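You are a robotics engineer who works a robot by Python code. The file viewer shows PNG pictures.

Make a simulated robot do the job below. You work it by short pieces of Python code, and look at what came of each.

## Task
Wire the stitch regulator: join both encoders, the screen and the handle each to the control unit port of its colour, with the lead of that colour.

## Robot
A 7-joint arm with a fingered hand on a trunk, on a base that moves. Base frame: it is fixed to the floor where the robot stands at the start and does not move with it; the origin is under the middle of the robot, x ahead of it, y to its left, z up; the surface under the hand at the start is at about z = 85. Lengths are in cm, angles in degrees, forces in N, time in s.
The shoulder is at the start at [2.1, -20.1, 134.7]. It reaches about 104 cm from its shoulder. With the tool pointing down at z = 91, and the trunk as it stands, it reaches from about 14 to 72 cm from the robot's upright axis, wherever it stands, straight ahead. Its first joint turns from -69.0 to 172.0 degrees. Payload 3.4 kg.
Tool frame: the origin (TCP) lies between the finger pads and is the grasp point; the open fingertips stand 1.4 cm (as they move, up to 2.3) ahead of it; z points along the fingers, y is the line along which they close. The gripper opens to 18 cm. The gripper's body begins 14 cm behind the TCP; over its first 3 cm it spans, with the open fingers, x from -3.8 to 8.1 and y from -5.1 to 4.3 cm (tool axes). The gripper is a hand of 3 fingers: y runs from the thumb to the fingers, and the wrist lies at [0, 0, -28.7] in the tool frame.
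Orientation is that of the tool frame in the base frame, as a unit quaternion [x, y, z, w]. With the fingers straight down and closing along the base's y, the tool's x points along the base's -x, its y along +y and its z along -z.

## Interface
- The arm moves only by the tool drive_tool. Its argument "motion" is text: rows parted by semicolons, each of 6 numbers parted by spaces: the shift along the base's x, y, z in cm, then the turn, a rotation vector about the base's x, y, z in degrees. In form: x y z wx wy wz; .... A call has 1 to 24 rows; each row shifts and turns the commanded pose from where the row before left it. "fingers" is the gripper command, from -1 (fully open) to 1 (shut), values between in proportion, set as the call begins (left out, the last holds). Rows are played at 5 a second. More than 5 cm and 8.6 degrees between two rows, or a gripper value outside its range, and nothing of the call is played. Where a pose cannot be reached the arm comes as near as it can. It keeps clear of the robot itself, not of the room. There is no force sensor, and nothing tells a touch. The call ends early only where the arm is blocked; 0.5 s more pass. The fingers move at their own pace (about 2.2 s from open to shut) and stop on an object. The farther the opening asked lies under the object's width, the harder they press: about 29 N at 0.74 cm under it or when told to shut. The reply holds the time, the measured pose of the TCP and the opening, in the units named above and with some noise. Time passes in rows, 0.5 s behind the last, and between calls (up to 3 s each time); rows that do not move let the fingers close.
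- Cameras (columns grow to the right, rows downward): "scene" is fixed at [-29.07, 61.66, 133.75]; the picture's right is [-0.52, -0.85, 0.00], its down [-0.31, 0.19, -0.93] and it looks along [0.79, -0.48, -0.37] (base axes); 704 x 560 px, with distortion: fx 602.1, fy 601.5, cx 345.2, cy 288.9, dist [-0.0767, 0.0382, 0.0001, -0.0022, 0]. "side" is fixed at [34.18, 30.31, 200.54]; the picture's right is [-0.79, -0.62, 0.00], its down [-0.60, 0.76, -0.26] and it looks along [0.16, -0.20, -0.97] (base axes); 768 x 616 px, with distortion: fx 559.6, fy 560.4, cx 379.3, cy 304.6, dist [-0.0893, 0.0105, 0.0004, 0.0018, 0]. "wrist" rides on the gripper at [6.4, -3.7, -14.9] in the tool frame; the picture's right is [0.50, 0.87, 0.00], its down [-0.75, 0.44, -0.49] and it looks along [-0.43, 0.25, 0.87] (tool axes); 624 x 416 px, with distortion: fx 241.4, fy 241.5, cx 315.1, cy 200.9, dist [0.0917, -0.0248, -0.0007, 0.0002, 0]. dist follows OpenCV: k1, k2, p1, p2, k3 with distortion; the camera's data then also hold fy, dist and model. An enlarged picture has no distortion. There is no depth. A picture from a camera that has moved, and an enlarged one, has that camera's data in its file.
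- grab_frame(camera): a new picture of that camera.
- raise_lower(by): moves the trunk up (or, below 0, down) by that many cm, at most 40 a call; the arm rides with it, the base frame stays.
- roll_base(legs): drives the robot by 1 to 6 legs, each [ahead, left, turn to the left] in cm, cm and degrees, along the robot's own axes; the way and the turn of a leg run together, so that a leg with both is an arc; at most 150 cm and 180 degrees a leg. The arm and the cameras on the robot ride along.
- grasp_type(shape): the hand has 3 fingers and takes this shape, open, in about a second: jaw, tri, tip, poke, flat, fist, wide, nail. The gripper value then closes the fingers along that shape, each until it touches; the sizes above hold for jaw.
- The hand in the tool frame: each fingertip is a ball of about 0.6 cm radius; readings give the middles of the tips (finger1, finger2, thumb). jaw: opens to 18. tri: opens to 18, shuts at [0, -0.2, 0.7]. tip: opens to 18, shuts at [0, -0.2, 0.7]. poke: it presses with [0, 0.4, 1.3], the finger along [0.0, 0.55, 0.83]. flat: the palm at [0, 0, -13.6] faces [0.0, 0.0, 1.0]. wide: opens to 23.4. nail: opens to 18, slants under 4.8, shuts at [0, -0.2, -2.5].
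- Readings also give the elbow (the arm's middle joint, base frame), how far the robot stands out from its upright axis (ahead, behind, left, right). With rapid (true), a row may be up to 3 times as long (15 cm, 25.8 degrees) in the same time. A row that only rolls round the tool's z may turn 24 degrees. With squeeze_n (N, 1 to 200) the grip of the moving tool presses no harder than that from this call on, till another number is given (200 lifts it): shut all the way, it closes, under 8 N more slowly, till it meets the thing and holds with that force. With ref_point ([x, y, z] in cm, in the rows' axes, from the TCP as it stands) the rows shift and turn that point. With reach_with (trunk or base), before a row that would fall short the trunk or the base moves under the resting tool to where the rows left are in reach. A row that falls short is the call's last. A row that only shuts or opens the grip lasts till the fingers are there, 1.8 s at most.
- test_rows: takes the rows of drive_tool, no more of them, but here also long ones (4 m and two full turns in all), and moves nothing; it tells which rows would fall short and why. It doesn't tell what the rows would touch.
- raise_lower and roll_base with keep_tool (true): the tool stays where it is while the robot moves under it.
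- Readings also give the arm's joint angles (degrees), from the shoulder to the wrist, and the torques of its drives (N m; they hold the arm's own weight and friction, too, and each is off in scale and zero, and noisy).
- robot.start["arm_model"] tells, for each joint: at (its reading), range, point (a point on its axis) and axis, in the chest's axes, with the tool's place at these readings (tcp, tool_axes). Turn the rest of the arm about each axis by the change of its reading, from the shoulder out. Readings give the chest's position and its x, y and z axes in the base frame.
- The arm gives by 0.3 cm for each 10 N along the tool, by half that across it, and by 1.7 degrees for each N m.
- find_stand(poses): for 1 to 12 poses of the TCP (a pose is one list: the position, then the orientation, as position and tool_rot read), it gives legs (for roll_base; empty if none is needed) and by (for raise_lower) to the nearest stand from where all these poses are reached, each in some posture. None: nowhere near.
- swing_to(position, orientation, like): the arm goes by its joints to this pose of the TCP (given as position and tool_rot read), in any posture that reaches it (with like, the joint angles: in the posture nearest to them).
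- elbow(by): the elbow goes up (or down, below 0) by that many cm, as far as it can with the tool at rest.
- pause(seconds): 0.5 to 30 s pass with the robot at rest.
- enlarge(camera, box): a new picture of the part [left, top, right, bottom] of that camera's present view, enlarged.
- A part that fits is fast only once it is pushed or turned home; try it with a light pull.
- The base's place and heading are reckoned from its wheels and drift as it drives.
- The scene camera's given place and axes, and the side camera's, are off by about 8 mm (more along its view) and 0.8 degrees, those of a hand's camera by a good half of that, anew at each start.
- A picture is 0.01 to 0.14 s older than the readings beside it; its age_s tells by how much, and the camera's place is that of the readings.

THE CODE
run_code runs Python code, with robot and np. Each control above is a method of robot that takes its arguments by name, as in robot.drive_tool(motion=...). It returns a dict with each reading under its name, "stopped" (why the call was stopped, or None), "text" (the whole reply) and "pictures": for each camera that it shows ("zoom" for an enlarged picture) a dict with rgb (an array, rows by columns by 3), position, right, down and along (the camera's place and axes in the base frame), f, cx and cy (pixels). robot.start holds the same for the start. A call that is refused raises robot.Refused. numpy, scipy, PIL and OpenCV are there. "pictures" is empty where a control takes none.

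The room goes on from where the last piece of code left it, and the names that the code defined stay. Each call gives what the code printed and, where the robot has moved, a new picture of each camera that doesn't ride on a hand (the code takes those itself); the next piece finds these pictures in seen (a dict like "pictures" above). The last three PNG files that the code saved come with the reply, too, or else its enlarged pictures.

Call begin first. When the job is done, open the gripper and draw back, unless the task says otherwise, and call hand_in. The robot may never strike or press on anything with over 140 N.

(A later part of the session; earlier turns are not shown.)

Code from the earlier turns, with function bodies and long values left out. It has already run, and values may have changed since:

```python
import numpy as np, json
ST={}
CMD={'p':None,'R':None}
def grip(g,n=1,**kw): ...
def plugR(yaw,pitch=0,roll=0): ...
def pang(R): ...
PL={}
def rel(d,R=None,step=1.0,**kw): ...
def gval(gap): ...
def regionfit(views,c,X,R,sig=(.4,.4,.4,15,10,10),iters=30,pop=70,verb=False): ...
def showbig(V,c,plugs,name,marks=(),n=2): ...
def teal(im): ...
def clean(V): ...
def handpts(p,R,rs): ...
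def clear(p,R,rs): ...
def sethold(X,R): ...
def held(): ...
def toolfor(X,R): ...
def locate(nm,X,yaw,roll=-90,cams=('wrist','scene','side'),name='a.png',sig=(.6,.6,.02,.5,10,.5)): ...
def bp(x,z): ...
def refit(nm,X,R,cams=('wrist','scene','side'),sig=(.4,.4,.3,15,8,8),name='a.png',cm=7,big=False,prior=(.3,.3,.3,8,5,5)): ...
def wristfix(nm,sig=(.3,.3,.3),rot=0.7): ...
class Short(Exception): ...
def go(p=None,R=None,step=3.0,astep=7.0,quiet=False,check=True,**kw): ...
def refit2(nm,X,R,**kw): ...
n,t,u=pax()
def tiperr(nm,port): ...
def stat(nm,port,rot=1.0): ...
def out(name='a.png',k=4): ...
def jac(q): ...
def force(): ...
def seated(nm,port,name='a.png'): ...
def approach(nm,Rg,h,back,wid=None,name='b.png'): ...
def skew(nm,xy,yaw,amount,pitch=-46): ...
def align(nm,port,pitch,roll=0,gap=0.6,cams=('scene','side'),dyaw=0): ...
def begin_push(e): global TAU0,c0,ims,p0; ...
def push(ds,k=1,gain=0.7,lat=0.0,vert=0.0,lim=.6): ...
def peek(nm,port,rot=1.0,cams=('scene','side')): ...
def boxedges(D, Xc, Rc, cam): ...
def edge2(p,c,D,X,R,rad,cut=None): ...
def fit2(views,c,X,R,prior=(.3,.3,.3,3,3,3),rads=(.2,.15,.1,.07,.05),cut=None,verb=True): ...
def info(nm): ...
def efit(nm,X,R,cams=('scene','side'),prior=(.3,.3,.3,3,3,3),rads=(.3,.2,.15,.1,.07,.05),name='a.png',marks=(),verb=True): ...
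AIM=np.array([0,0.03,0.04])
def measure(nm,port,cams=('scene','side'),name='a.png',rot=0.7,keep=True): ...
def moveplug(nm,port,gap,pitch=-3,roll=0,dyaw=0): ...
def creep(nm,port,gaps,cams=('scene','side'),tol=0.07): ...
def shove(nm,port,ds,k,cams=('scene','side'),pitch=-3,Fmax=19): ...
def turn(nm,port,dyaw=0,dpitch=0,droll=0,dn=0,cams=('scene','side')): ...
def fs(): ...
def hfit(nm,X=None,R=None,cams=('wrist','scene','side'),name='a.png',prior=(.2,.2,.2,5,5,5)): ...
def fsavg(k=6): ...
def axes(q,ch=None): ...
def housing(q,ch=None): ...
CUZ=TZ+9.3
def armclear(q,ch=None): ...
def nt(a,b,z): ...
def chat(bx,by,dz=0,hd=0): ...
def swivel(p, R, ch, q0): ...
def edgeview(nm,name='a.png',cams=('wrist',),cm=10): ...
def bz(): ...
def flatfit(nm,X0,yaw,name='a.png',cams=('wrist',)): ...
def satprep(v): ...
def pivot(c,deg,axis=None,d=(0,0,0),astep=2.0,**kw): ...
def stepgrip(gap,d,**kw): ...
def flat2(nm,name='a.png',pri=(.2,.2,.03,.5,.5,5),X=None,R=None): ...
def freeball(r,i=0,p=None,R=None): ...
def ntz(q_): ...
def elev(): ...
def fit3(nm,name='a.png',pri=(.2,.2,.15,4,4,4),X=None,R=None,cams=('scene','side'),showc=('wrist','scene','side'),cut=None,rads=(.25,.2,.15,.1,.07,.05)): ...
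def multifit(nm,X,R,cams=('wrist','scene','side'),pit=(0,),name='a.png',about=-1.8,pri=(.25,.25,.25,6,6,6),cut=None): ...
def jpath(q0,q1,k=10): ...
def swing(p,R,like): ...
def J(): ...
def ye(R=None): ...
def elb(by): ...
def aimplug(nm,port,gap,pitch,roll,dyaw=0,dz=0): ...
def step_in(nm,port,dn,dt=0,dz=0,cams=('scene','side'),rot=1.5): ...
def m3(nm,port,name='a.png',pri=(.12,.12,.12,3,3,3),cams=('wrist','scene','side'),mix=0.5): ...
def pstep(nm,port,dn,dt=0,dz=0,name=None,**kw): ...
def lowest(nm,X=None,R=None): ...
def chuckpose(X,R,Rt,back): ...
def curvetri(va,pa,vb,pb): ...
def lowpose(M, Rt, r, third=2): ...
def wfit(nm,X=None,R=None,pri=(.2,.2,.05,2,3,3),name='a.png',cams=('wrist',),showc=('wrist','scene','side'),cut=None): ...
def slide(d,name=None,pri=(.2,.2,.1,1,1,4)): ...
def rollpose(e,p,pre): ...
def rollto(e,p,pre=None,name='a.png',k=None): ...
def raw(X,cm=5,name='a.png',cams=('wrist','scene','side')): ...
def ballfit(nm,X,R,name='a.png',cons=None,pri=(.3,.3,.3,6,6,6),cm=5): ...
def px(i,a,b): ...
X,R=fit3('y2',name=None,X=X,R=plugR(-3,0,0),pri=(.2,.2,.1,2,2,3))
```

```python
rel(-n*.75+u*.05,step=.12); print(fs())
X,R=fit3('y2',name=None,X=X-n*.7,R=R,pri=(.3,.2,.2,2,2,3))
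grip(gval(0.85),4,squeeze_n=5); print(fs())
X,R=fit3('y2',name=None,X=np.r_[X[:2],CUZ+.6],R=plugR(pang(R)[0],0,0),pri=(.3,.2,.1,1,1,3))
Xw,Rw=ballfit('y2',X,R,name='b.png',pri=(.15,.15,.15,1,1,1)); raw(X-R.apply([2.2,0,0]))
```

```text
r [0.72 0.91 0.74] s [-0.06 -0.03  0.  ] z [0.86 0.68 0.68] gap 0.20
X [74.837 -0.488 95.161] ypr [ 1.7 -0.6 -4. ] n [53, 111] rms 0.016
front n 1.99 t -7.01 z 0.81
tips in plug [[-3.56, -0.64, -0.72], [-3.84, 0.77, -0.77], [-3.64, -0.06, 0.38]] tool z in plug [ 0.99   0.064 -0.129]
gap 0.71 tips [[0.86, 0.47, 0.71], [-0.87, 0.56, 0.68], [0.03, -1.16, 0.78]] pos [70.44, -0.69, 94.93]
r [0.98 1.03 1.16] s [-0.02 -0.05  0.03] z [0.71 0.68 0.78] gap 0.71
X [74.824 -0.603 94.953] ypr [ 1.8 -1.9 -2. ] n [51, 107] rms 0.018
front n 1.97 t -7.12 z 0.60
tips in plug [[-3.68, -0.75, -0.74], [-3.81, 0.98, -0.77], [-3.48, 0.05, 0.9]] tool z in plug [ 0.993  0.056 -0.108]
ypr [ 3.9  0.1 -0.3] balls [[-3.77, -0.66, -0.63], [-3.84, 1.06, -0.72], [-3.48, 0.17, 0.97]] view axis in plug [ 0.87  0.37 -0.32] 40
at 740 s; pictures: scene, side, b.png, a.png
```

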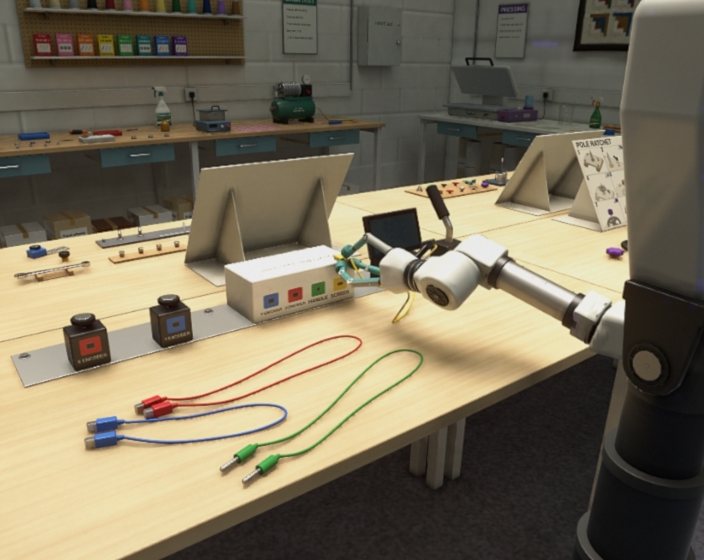

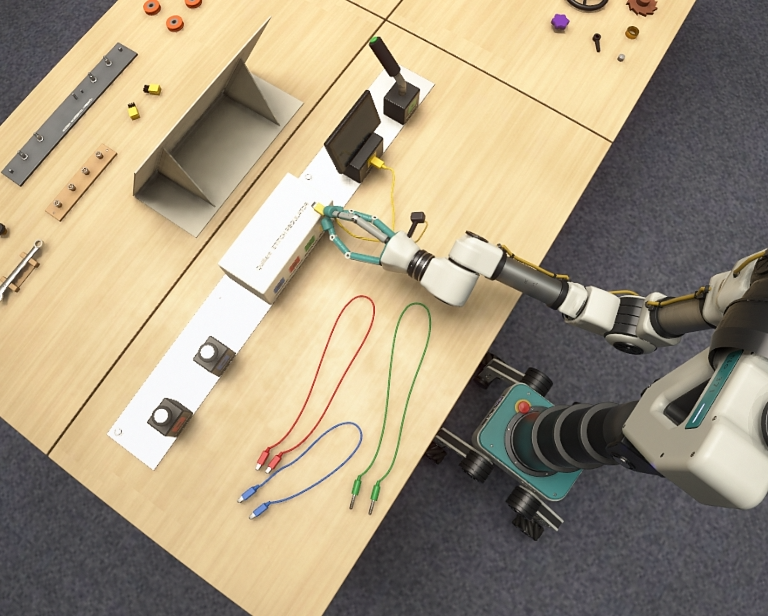

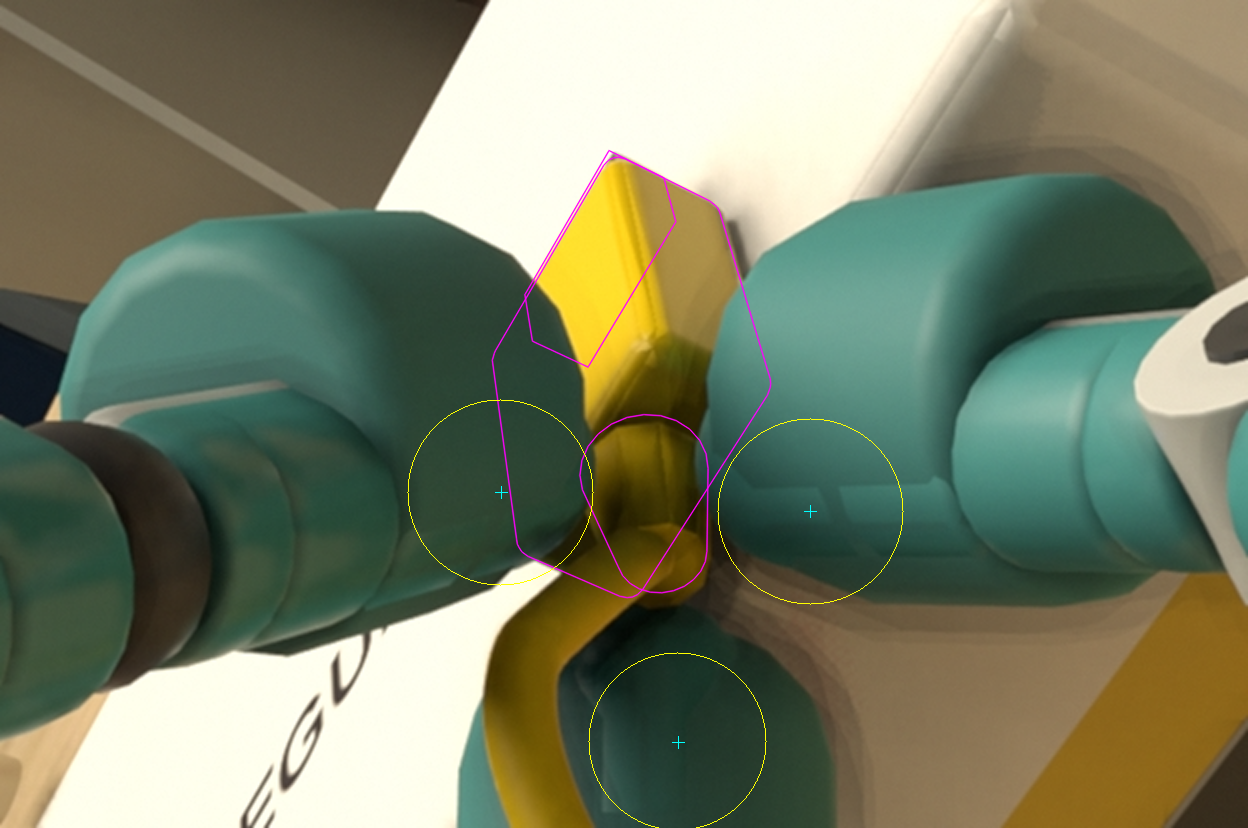

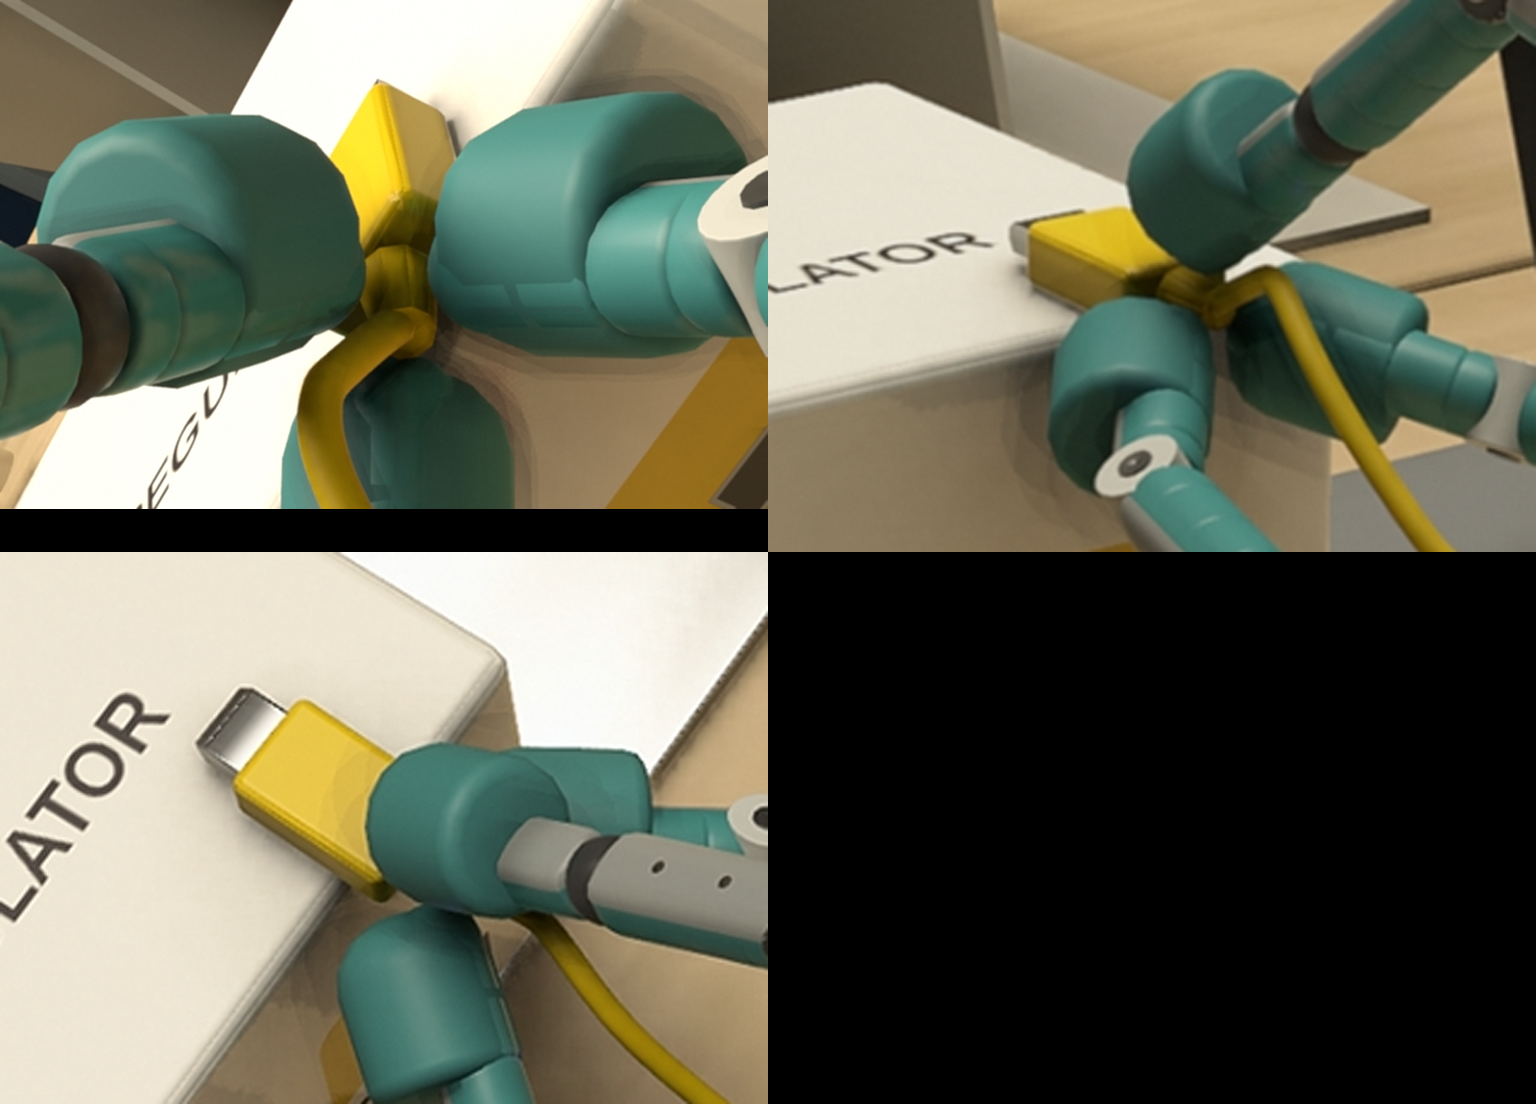

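```python
for i in range(2):
    rel(n*.3+u*.02,step=.08)
    X,R=fit3('y2',name=None,X=X,R=R,pri=(.3,.2,.1,1,1,3))
grip(gval(0.0),6,squeeze_n=4); print(fs())
X,R=fit3('y2',name='b.png',X=X,R=R,pri=(.2,.2,.2,3,3,3)); raw(X-R.apply([2.2,0,0]))
```

```text
X [74.943 -0.5   94.972] ypr [ 2.4 -3.4 -3. ] n [47, 105] rms 0.016
front n 2.10 t -7.03 z 0.62
tips in plug [[-3.56, -0.74, -0.74], [-3.67, 0.99, -0.75], [-3.39, 0.03, 0.91]] tool z in plug [ 0.996  0.046 -0.082]
X [75.206 -0.364 94.968] ypr [ 2.9 -3.3 -2.8] n [48, 102] rms 0.017
front n 2.37 t -6.92 z 0.62
tips in plug [[-3.58, -0.63, -0.57], [-3.68, 1.1, -0.59], [-3.4, 0.14, 1.08]] tool z in plug [ 0.996  0.038 -0.084]
gap 0.01 tips [[0.73, 0.4, 0.77], [-0.74, 0.39, 0.76], [-0.01, -0.54, 0.69]] pos [71.09, -0.51, 95.22]
r [0.83 0.84 0.54] s [-0.02  0.03 -0.01] z [0.77 0.76 0.69] gap 0.01
X [75.333 -0.202 95.059] ypr [ 4.5 -2.5 -2.3] n [44, 100] rms 0.016
front n 2.51 t -6.77 z 0.71
tips in plug [[-3.53, -0.68, -0.52], [-3.54, 0.79, -0.46], [-3.52, 0.03, 0.44]] tool z in plug [ 0.995  0.01  -0.099]
at 744 s; pictures: scene, side, b.png, a.png
```

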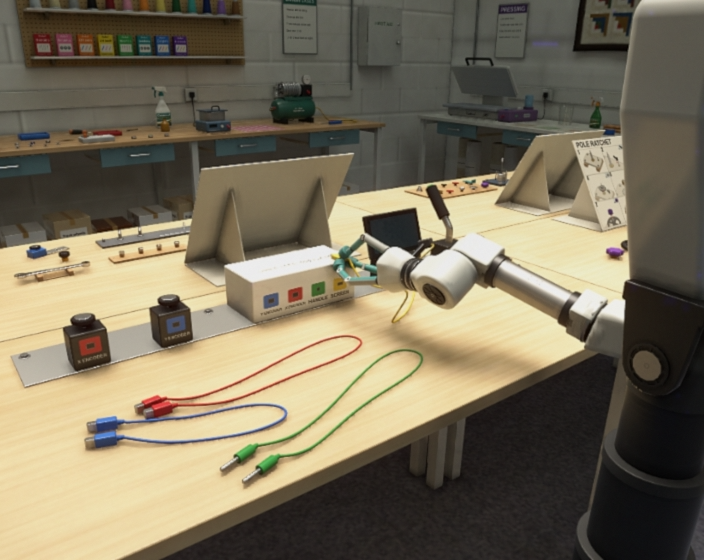

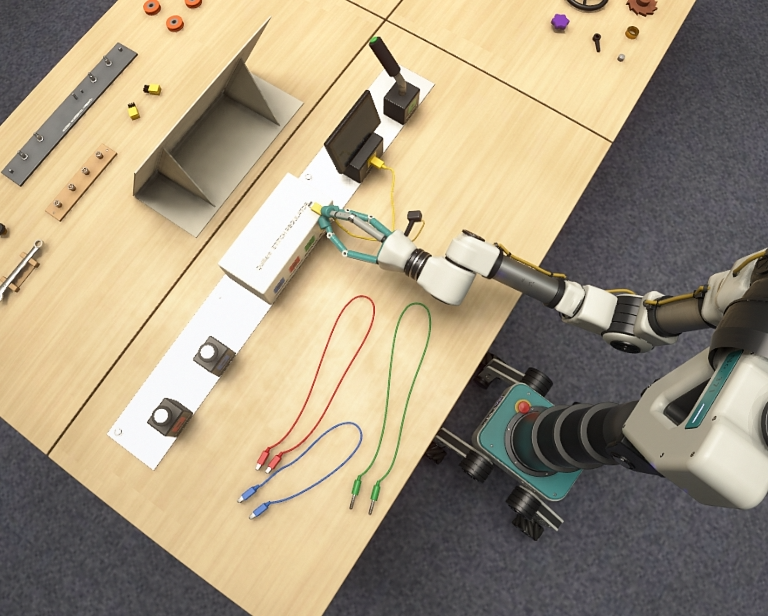

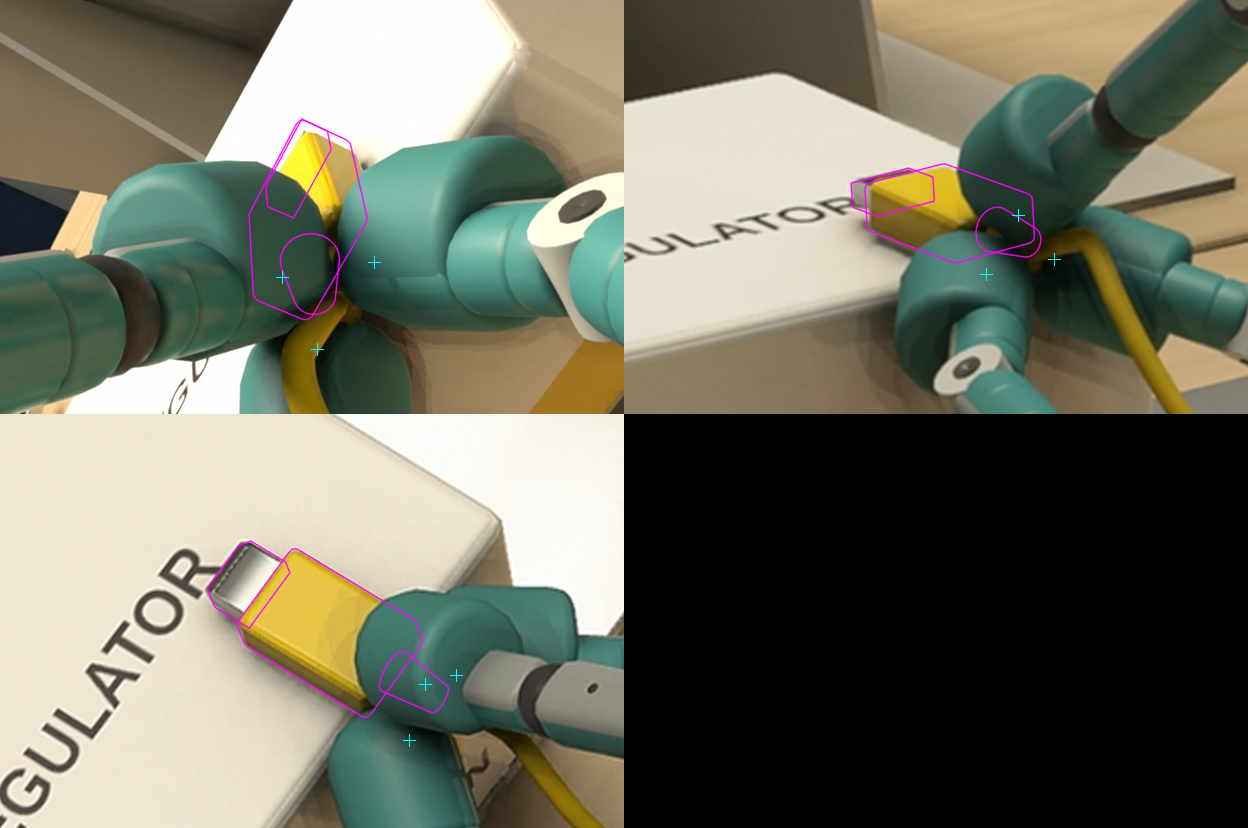

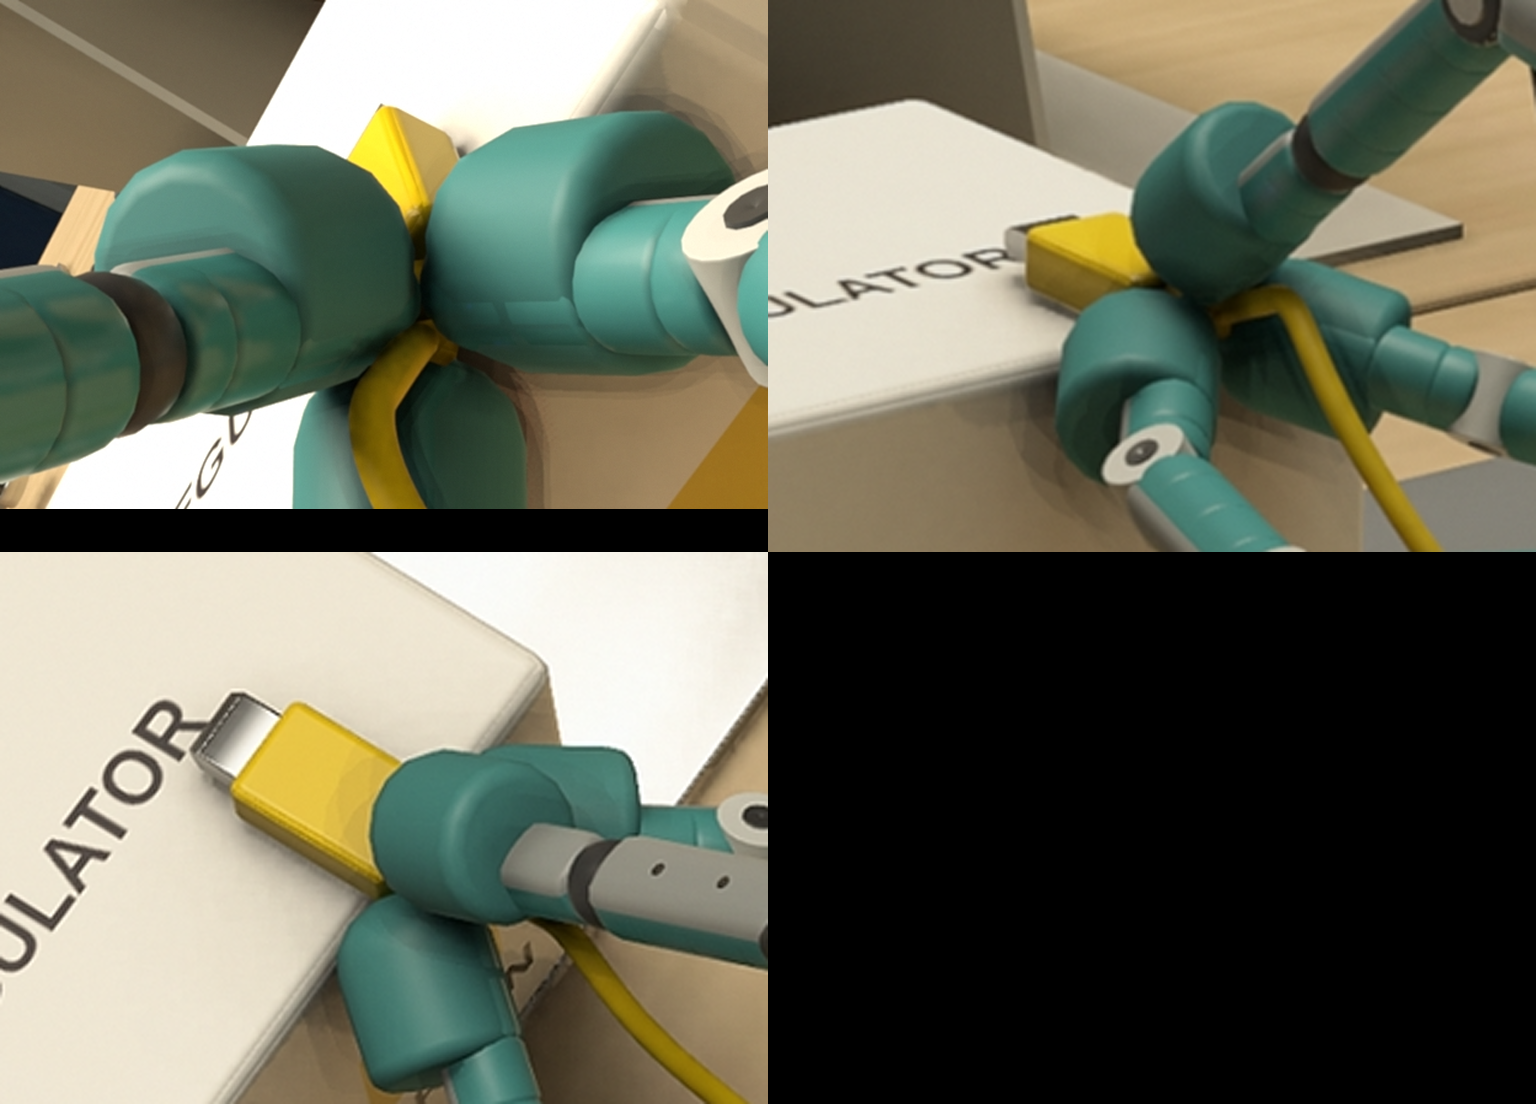

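```python
sethold(X,R); rel(u*.7,step=.12); print(fs())
X,R=held(); X,R=fit3('y2',name='b.png',X=X,R=R,pri=(.2,.2,.2,3,3,3)); sethold(X,R); print(lowest('y2')-9.3)
rel(-n*.3+u*.3,step=.5); rel(n*.3-u*.3,step=.5); print(fs())
X,R=held(); X,R=fit3('y2',name=None,X=X,R=R,pri=(.2,.2,.2,3,3,3)); sethold(X,R); raw(X-R.apply([1.2,0,0]))
```

```text
r [0.83 0.84 0.54] s [-0.02  0.03 -0.01] z [0.77 0.76 0.69] gap 0.01
X [75.33  -0.363 95.713] ypr [ 4.2 -2.4 -1.3] n [54, 102] rms 0.016
front n 2.49 t -6.93 z 1.36
tips in plug [[-3.55, -0.64, -0.58], [-3.58, 0.83, -0.54], [-3.55, 0.08, 0.38]] tool z in plug [ 0.995  0.013 -0.102]
0.8954331863644107
r [0.83 0.84 0.54] s [-0.02  0.03 -0.01] z [0.77 0.76 0.69] gap 0.01
X [75.23  -0.3   95.827] ypr [ 4.3 -2.2 -1.3] n [53, 105] rms 0.015
front n 2.40 t -6.86 z 1.48
tips in plug [[-3.48, -0.73, -0.66], [-3.5, 0.74, -0.62], [-3.47, -0.01, 0.3]] tool z in plug [ 0.994  0.011 -0.105]
at 746 s; pictures: scene, side, b.png, a.png
```

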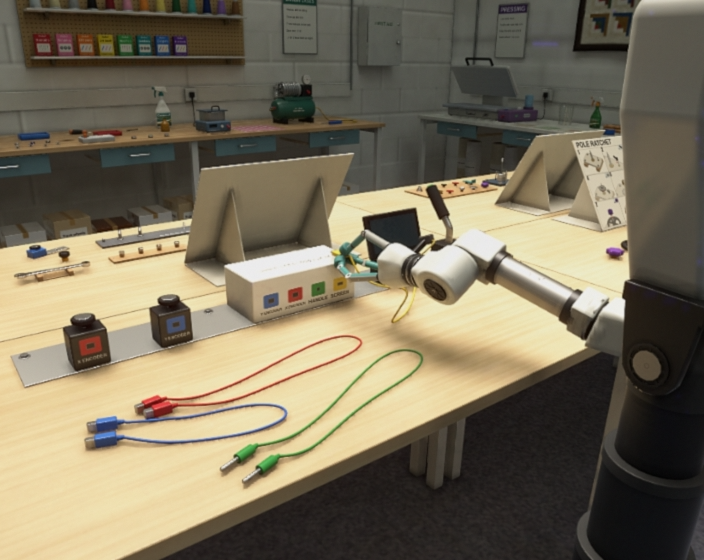

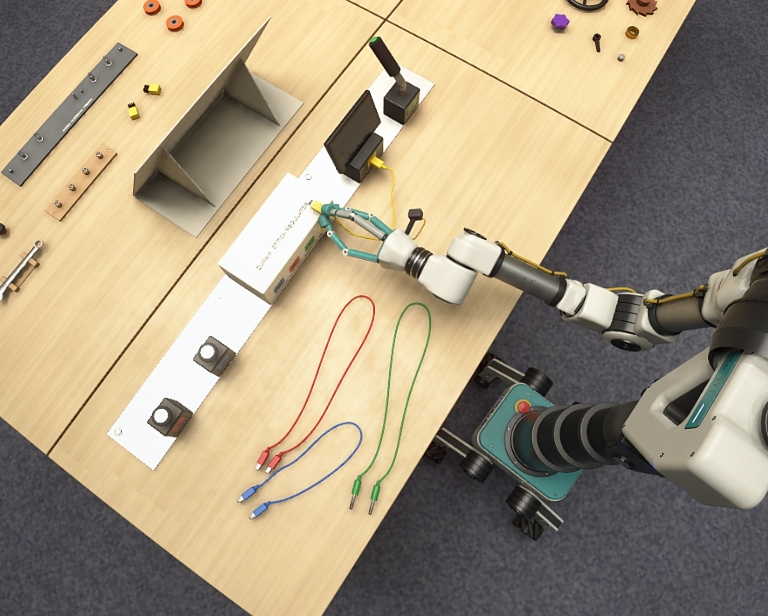

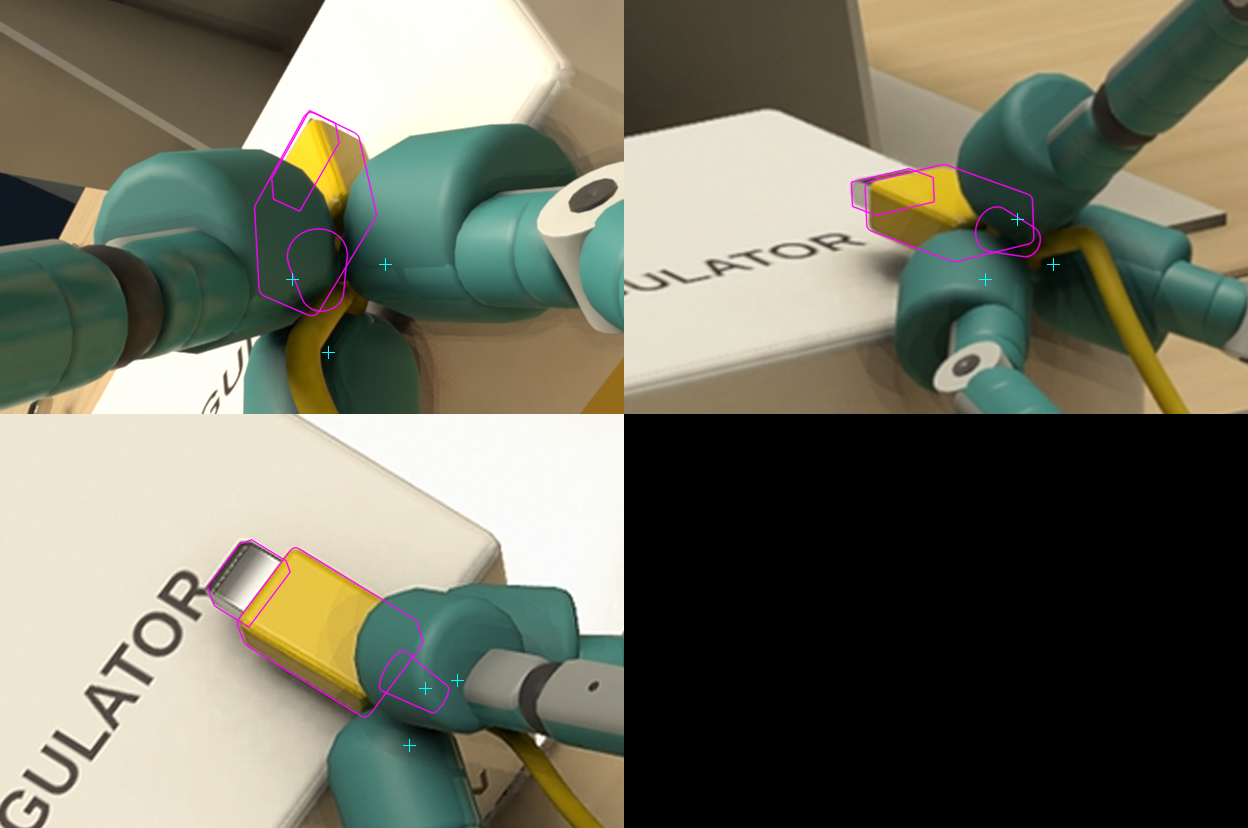

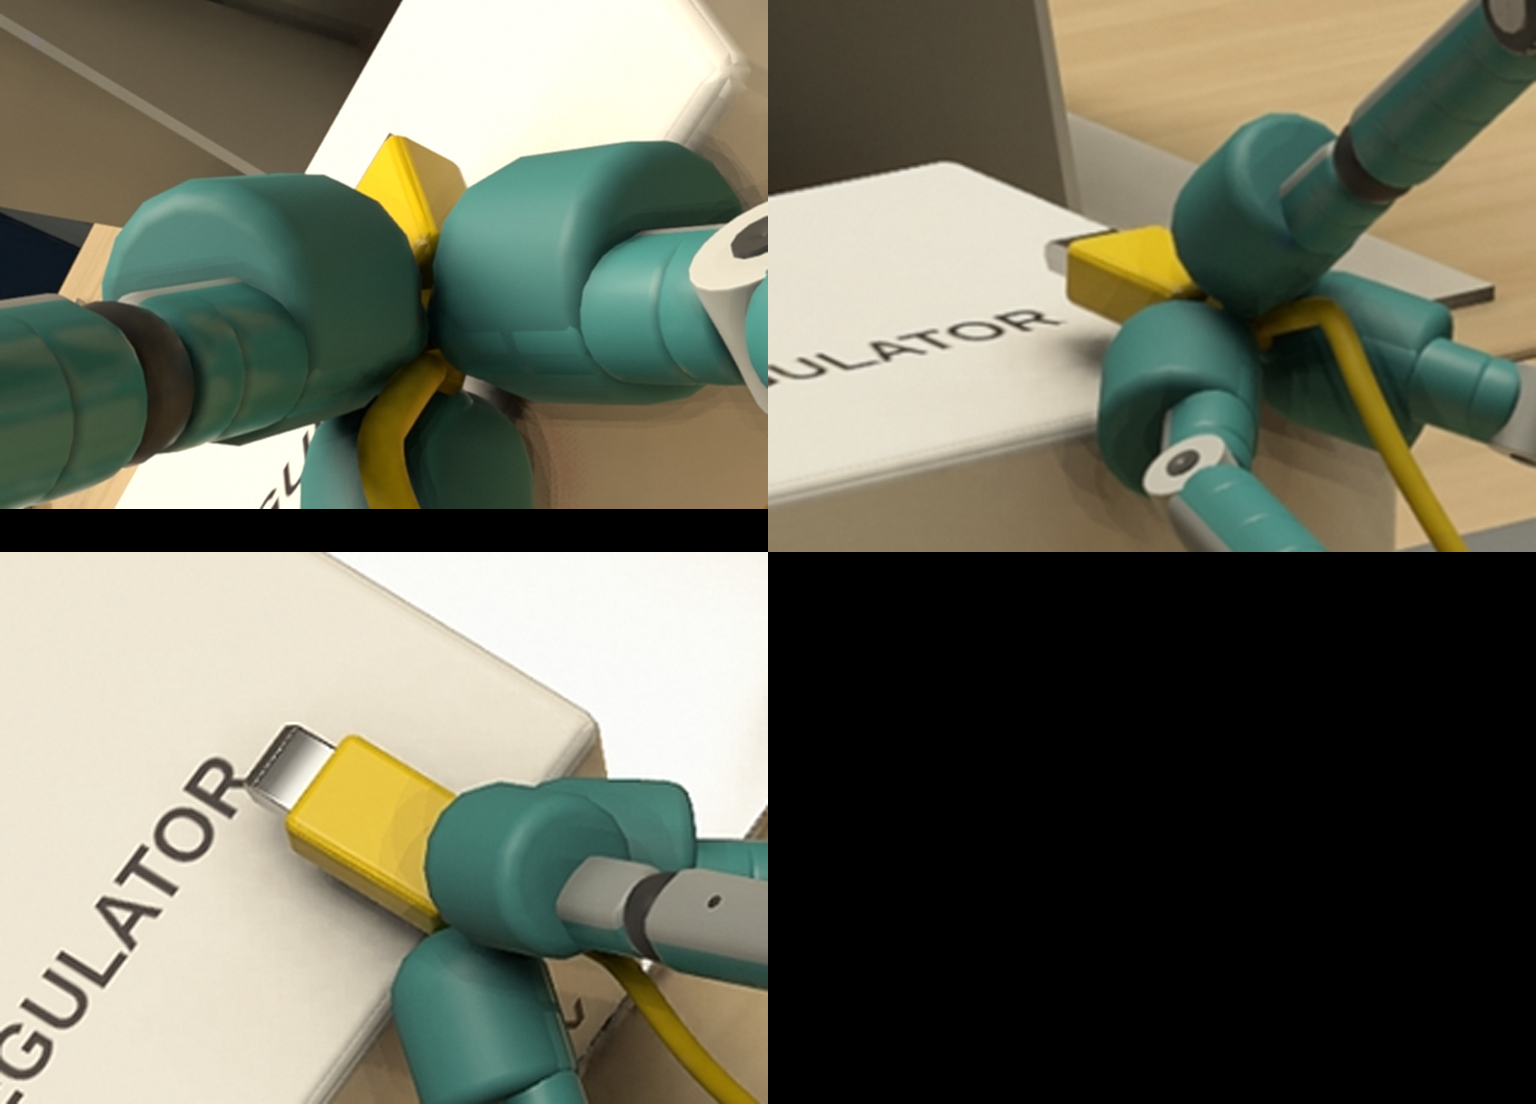

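```python
print(AIM)
rel(-n*5.0,step=.5); off=CMD['p']-ST['p']
P1,R1=aimplug('y2','cu_yel',1.2,-2.0,-1.3,dyaw=-.5)
go(P1+off,R1,step=.4,astep=1,quiet=True); print(fs(),J(),armclear(J()))
e=measure('y2','cu_yel',name='b.png',rot=1.5); raw(PL['y2'][0]-n*.5)
```

```text
[0.   0.03 0.04]
tool [5. 8.] balls [3.43 3.43 4.38] knuckles [ 1.84  1.79 10.42] cam 7.9 wrist 0.6
r [0.83 0.84 0.54] s [-0.02  0.03 -0.01] z [0.77 0.76 0.69] gap 0.01 [ -1.   -2.7 -14.8  96.7 143.   17.2  33.9] 2.9430392175212745
tip-port n,t,z [-1.18  -0.204 -0.121] | ypr [ 5.5  0.8 -1.2] | r [0.83 0.84 0.54] | pinch [-3.53  0.55  0.12] n [67, 96]
at 753 s; pictures: scene, side, b.png, a.png
```

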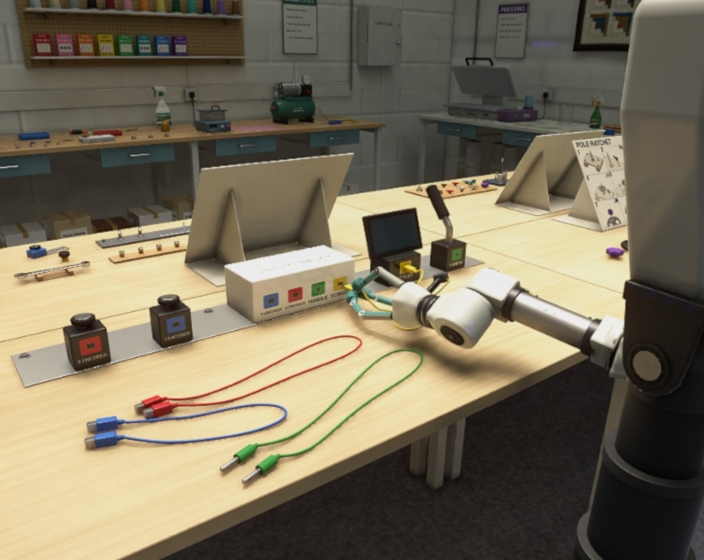

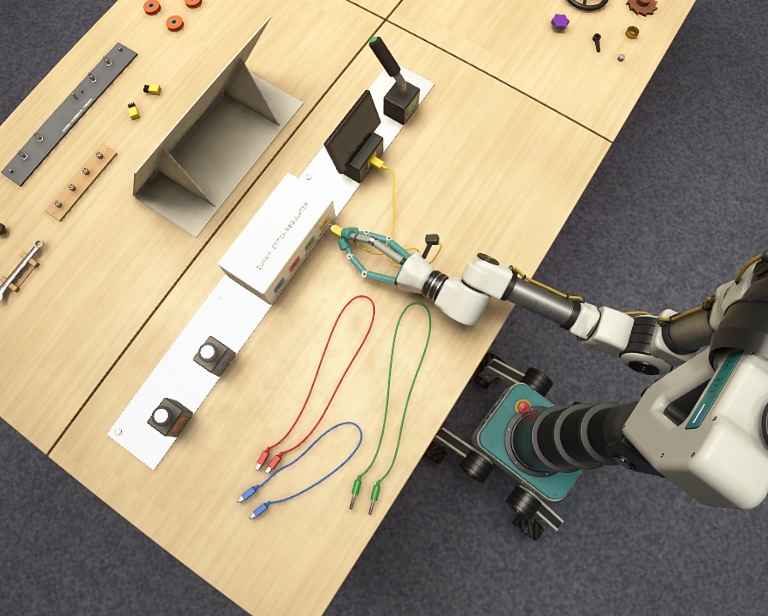

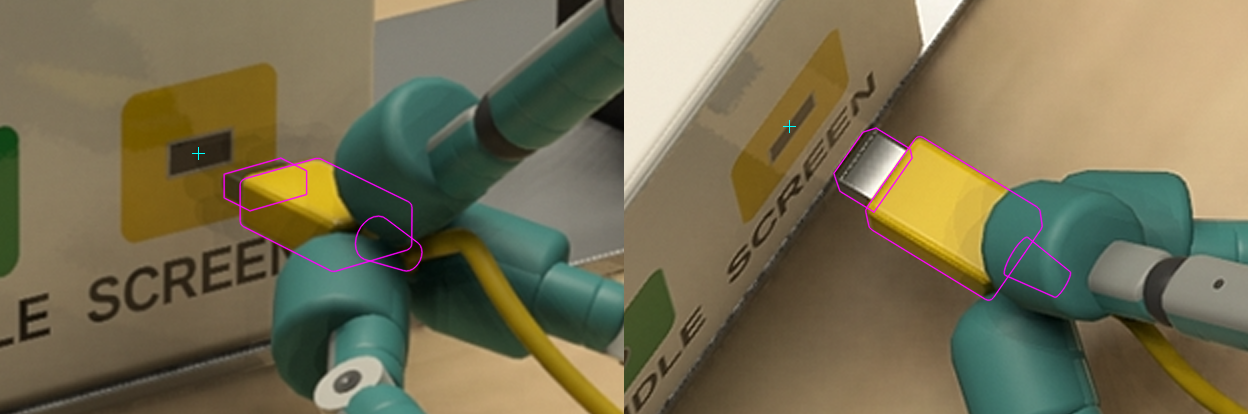

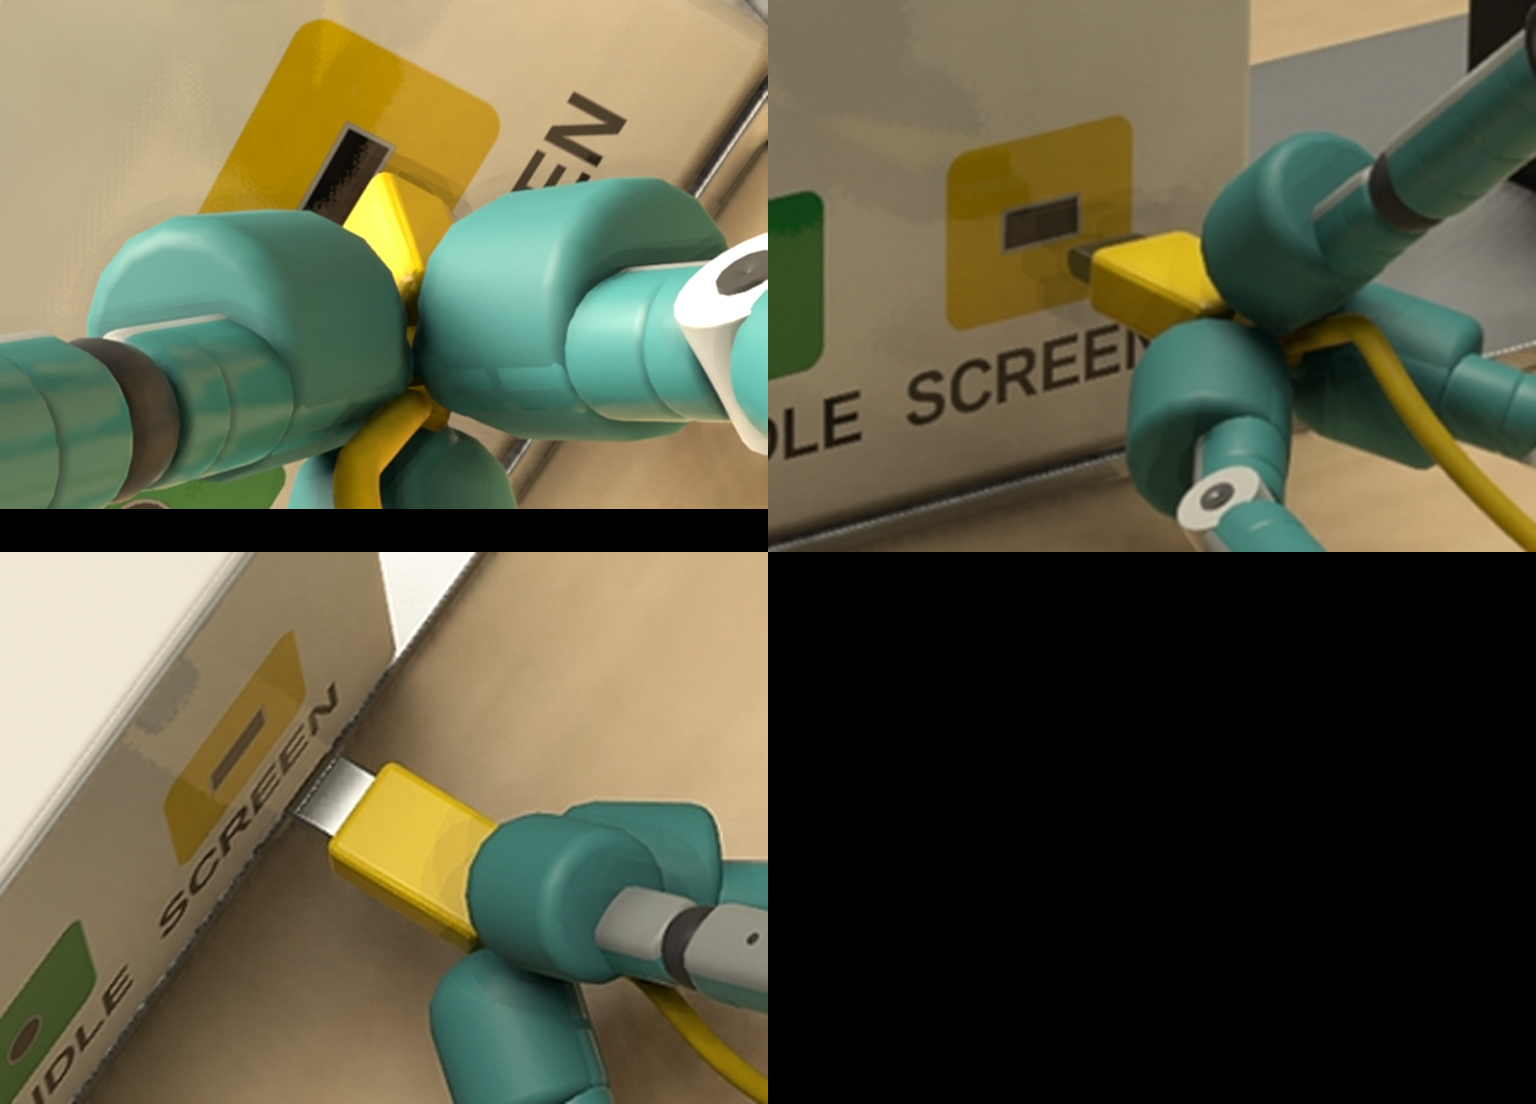

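```python
e=creep('y2','cu_yel',[0.7,0.4,0.2]); raw(PL['y2'][0]+n*.3)
```

```text
tip-port n,t,z [-0.773 -0.05   0.012] | ypr [ 5.4  0.4 -0.9] | r [0.83 0.84 0.54] | pinch [-3.61  0.56  0.18] n [60, 103]
tip-port n,t,z [-0.541 -0.034 -0.037] | ypr [ 5.3  0.3 -1. ] | r [0.83 0.84 0.54] | pinch [-3.58  0.58  0.13] n [59, 107]
tip-port n,t,z [-0.075 -0.072 -0.085] | ypr [ 5.5  0.6 -1.1] | r [0.83 0.84 0.54] | pinch [-3.64  0.68  0.09] n [58, 97]
at 756 s; pictures: scene, side, a.png
```

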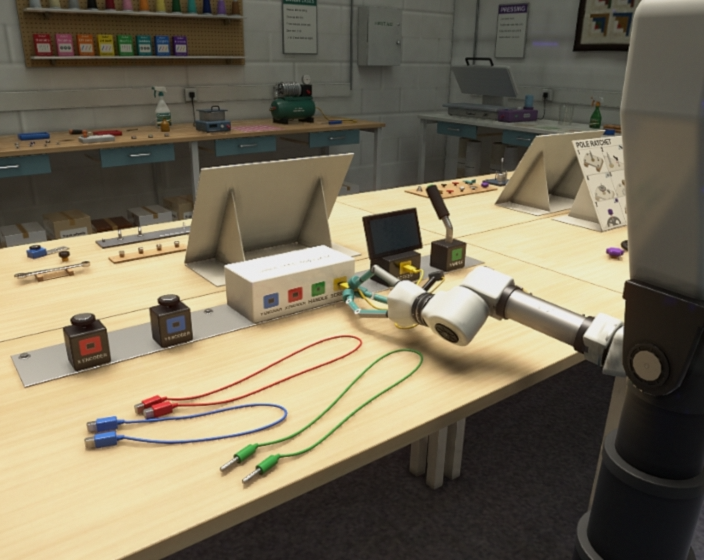

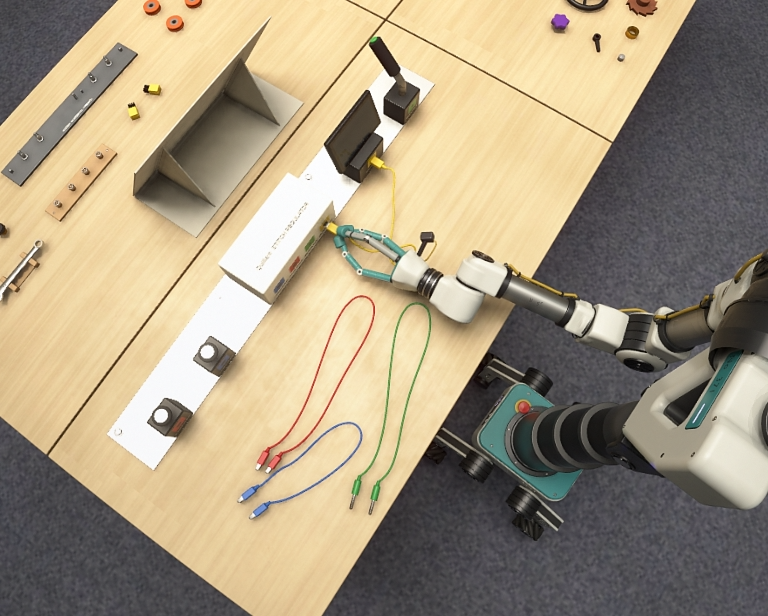

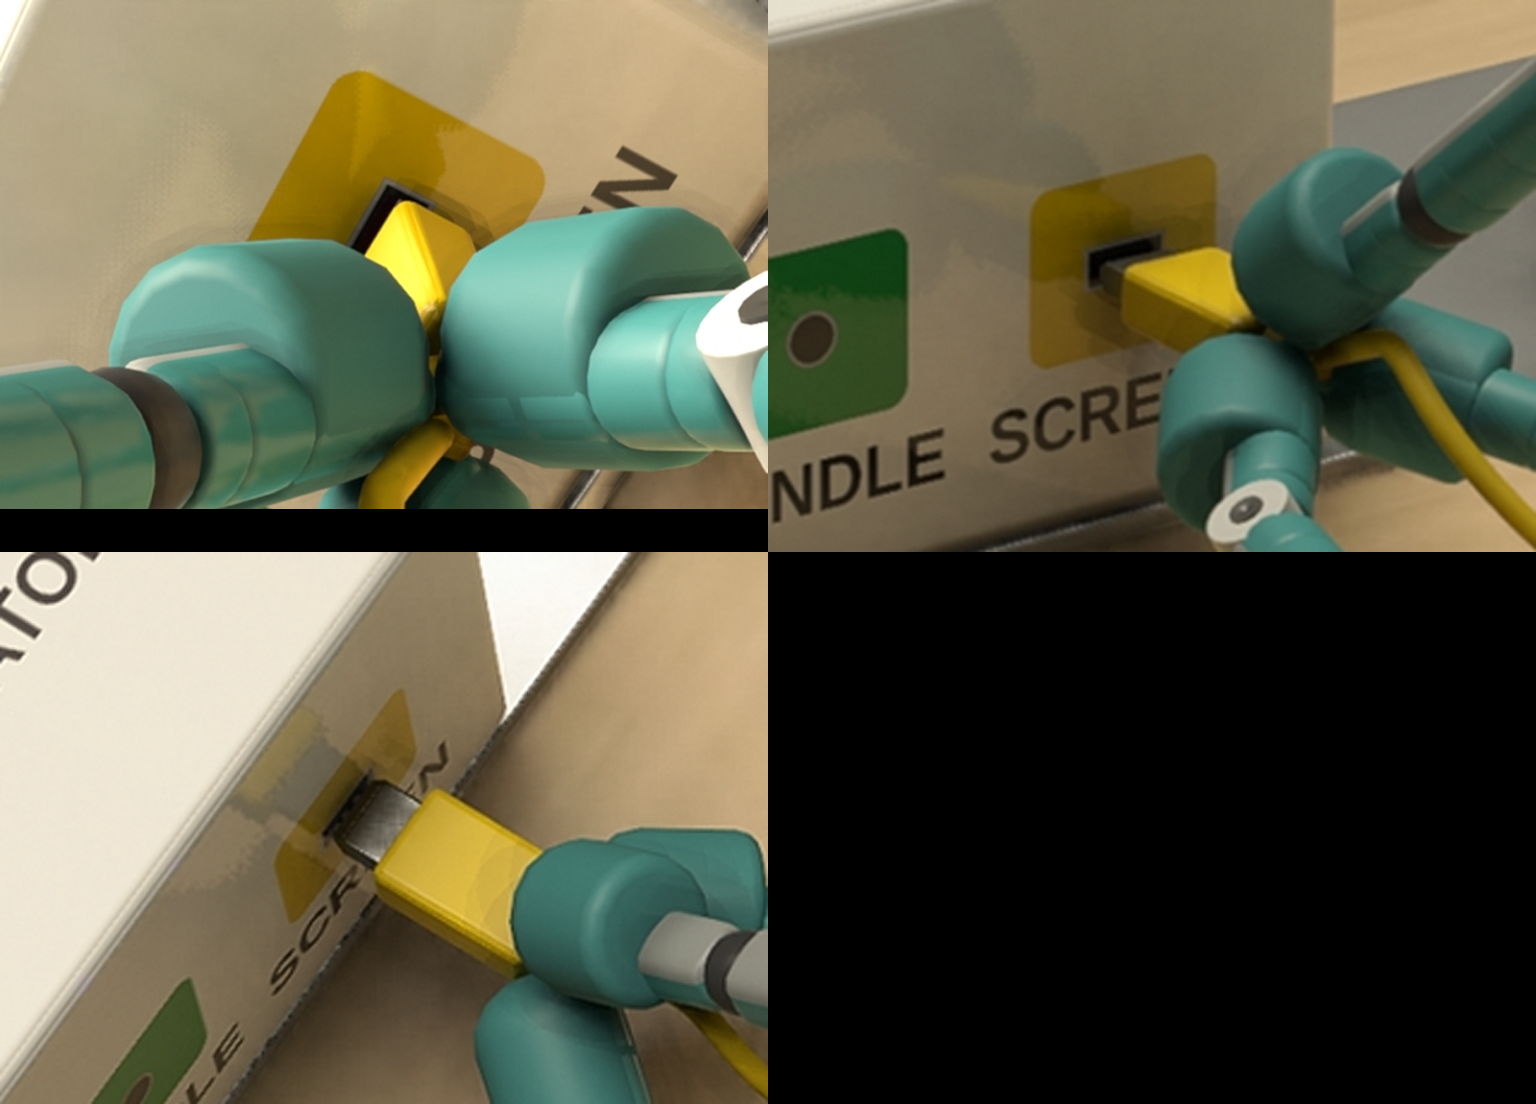

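```python
begin_push(e)
e=step_in('y2','cu_yel',0.0,.06,.07)
e=step_in('y2','cu_yel',0.12,-e[1]*.5,-e[2]*.5)
e=step_in('y2','cu_yel',0.12)
e=step_in('y2','cu_yel',0.1)
out('a.png',4)
```

```text
tip-port n,t,z [-0.076 -0.002 -0.03 ] | ypr [ 5.6  0.4 -1.1] | r [0.83 0.84 0.54] | pinch [-3.62  0.49  0.08] n [57, 98]
    cmd [-0.07 -0.01 -0.01] moved [-0.06 -0.19 -0.01] F [-3.6  0.5  1.4] r [0.83 0.84 0.54] s [-0.02  0.03 -0.01] z [0.77 0.76 0.69] gap 0.01
tip-port n,t,z [-0.027  0.062 -0.003] | ypr [ 5.5 -0.6 -1.4] | r [0.83 0.84 0.54] | pinch [-3.64  0.65  0.13] n [53, 96]
    cmd [ 0.05 -0.01  0.  ] moved [-0.02  0.04  0.14] F [-0.4  0.4 -0.2] r [0.83 0.84 0.54] s [-0.02  0.03 -0.01] z [0.77 0.76 0.69] gap 0.01
tip-port n,t,z [ 0.083  0.074 -0.05 ] | ypr [ 5.7 -1.9 -1.9] | r [0.83 0.84 0.54] | pinch [-3.69  0.66  0.17] n [55, 93]
    cmd [ 0.17 -0.01  0.  ] moved [0.04 0.05 0.23] F [1.1 0.7 0.5] r [0.83 0.84 0.54] s [-0.02  0.03 -0.01] z [0.77 0.76 0.69] gap 0.01
tip-port n,t,z [ 0.087  0.06  -0.042] | ypr [ 5.3 -1.3 -2. ] | r [0.83 0.84 0.54] | pinch [-3.68  0.67  0.17] n [53, 95]
    cmd [ 0.27 -0.01  0.  ] moved [0.06 0.08 0.19] F [4.5 1.2 0.1] r [0.83 0.84 0.54] s [-0.02  0.03 -0.01] z [0.77 0.76 0.69] gap 0.01
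at 758 s; pictures: scene, side, a.png
```

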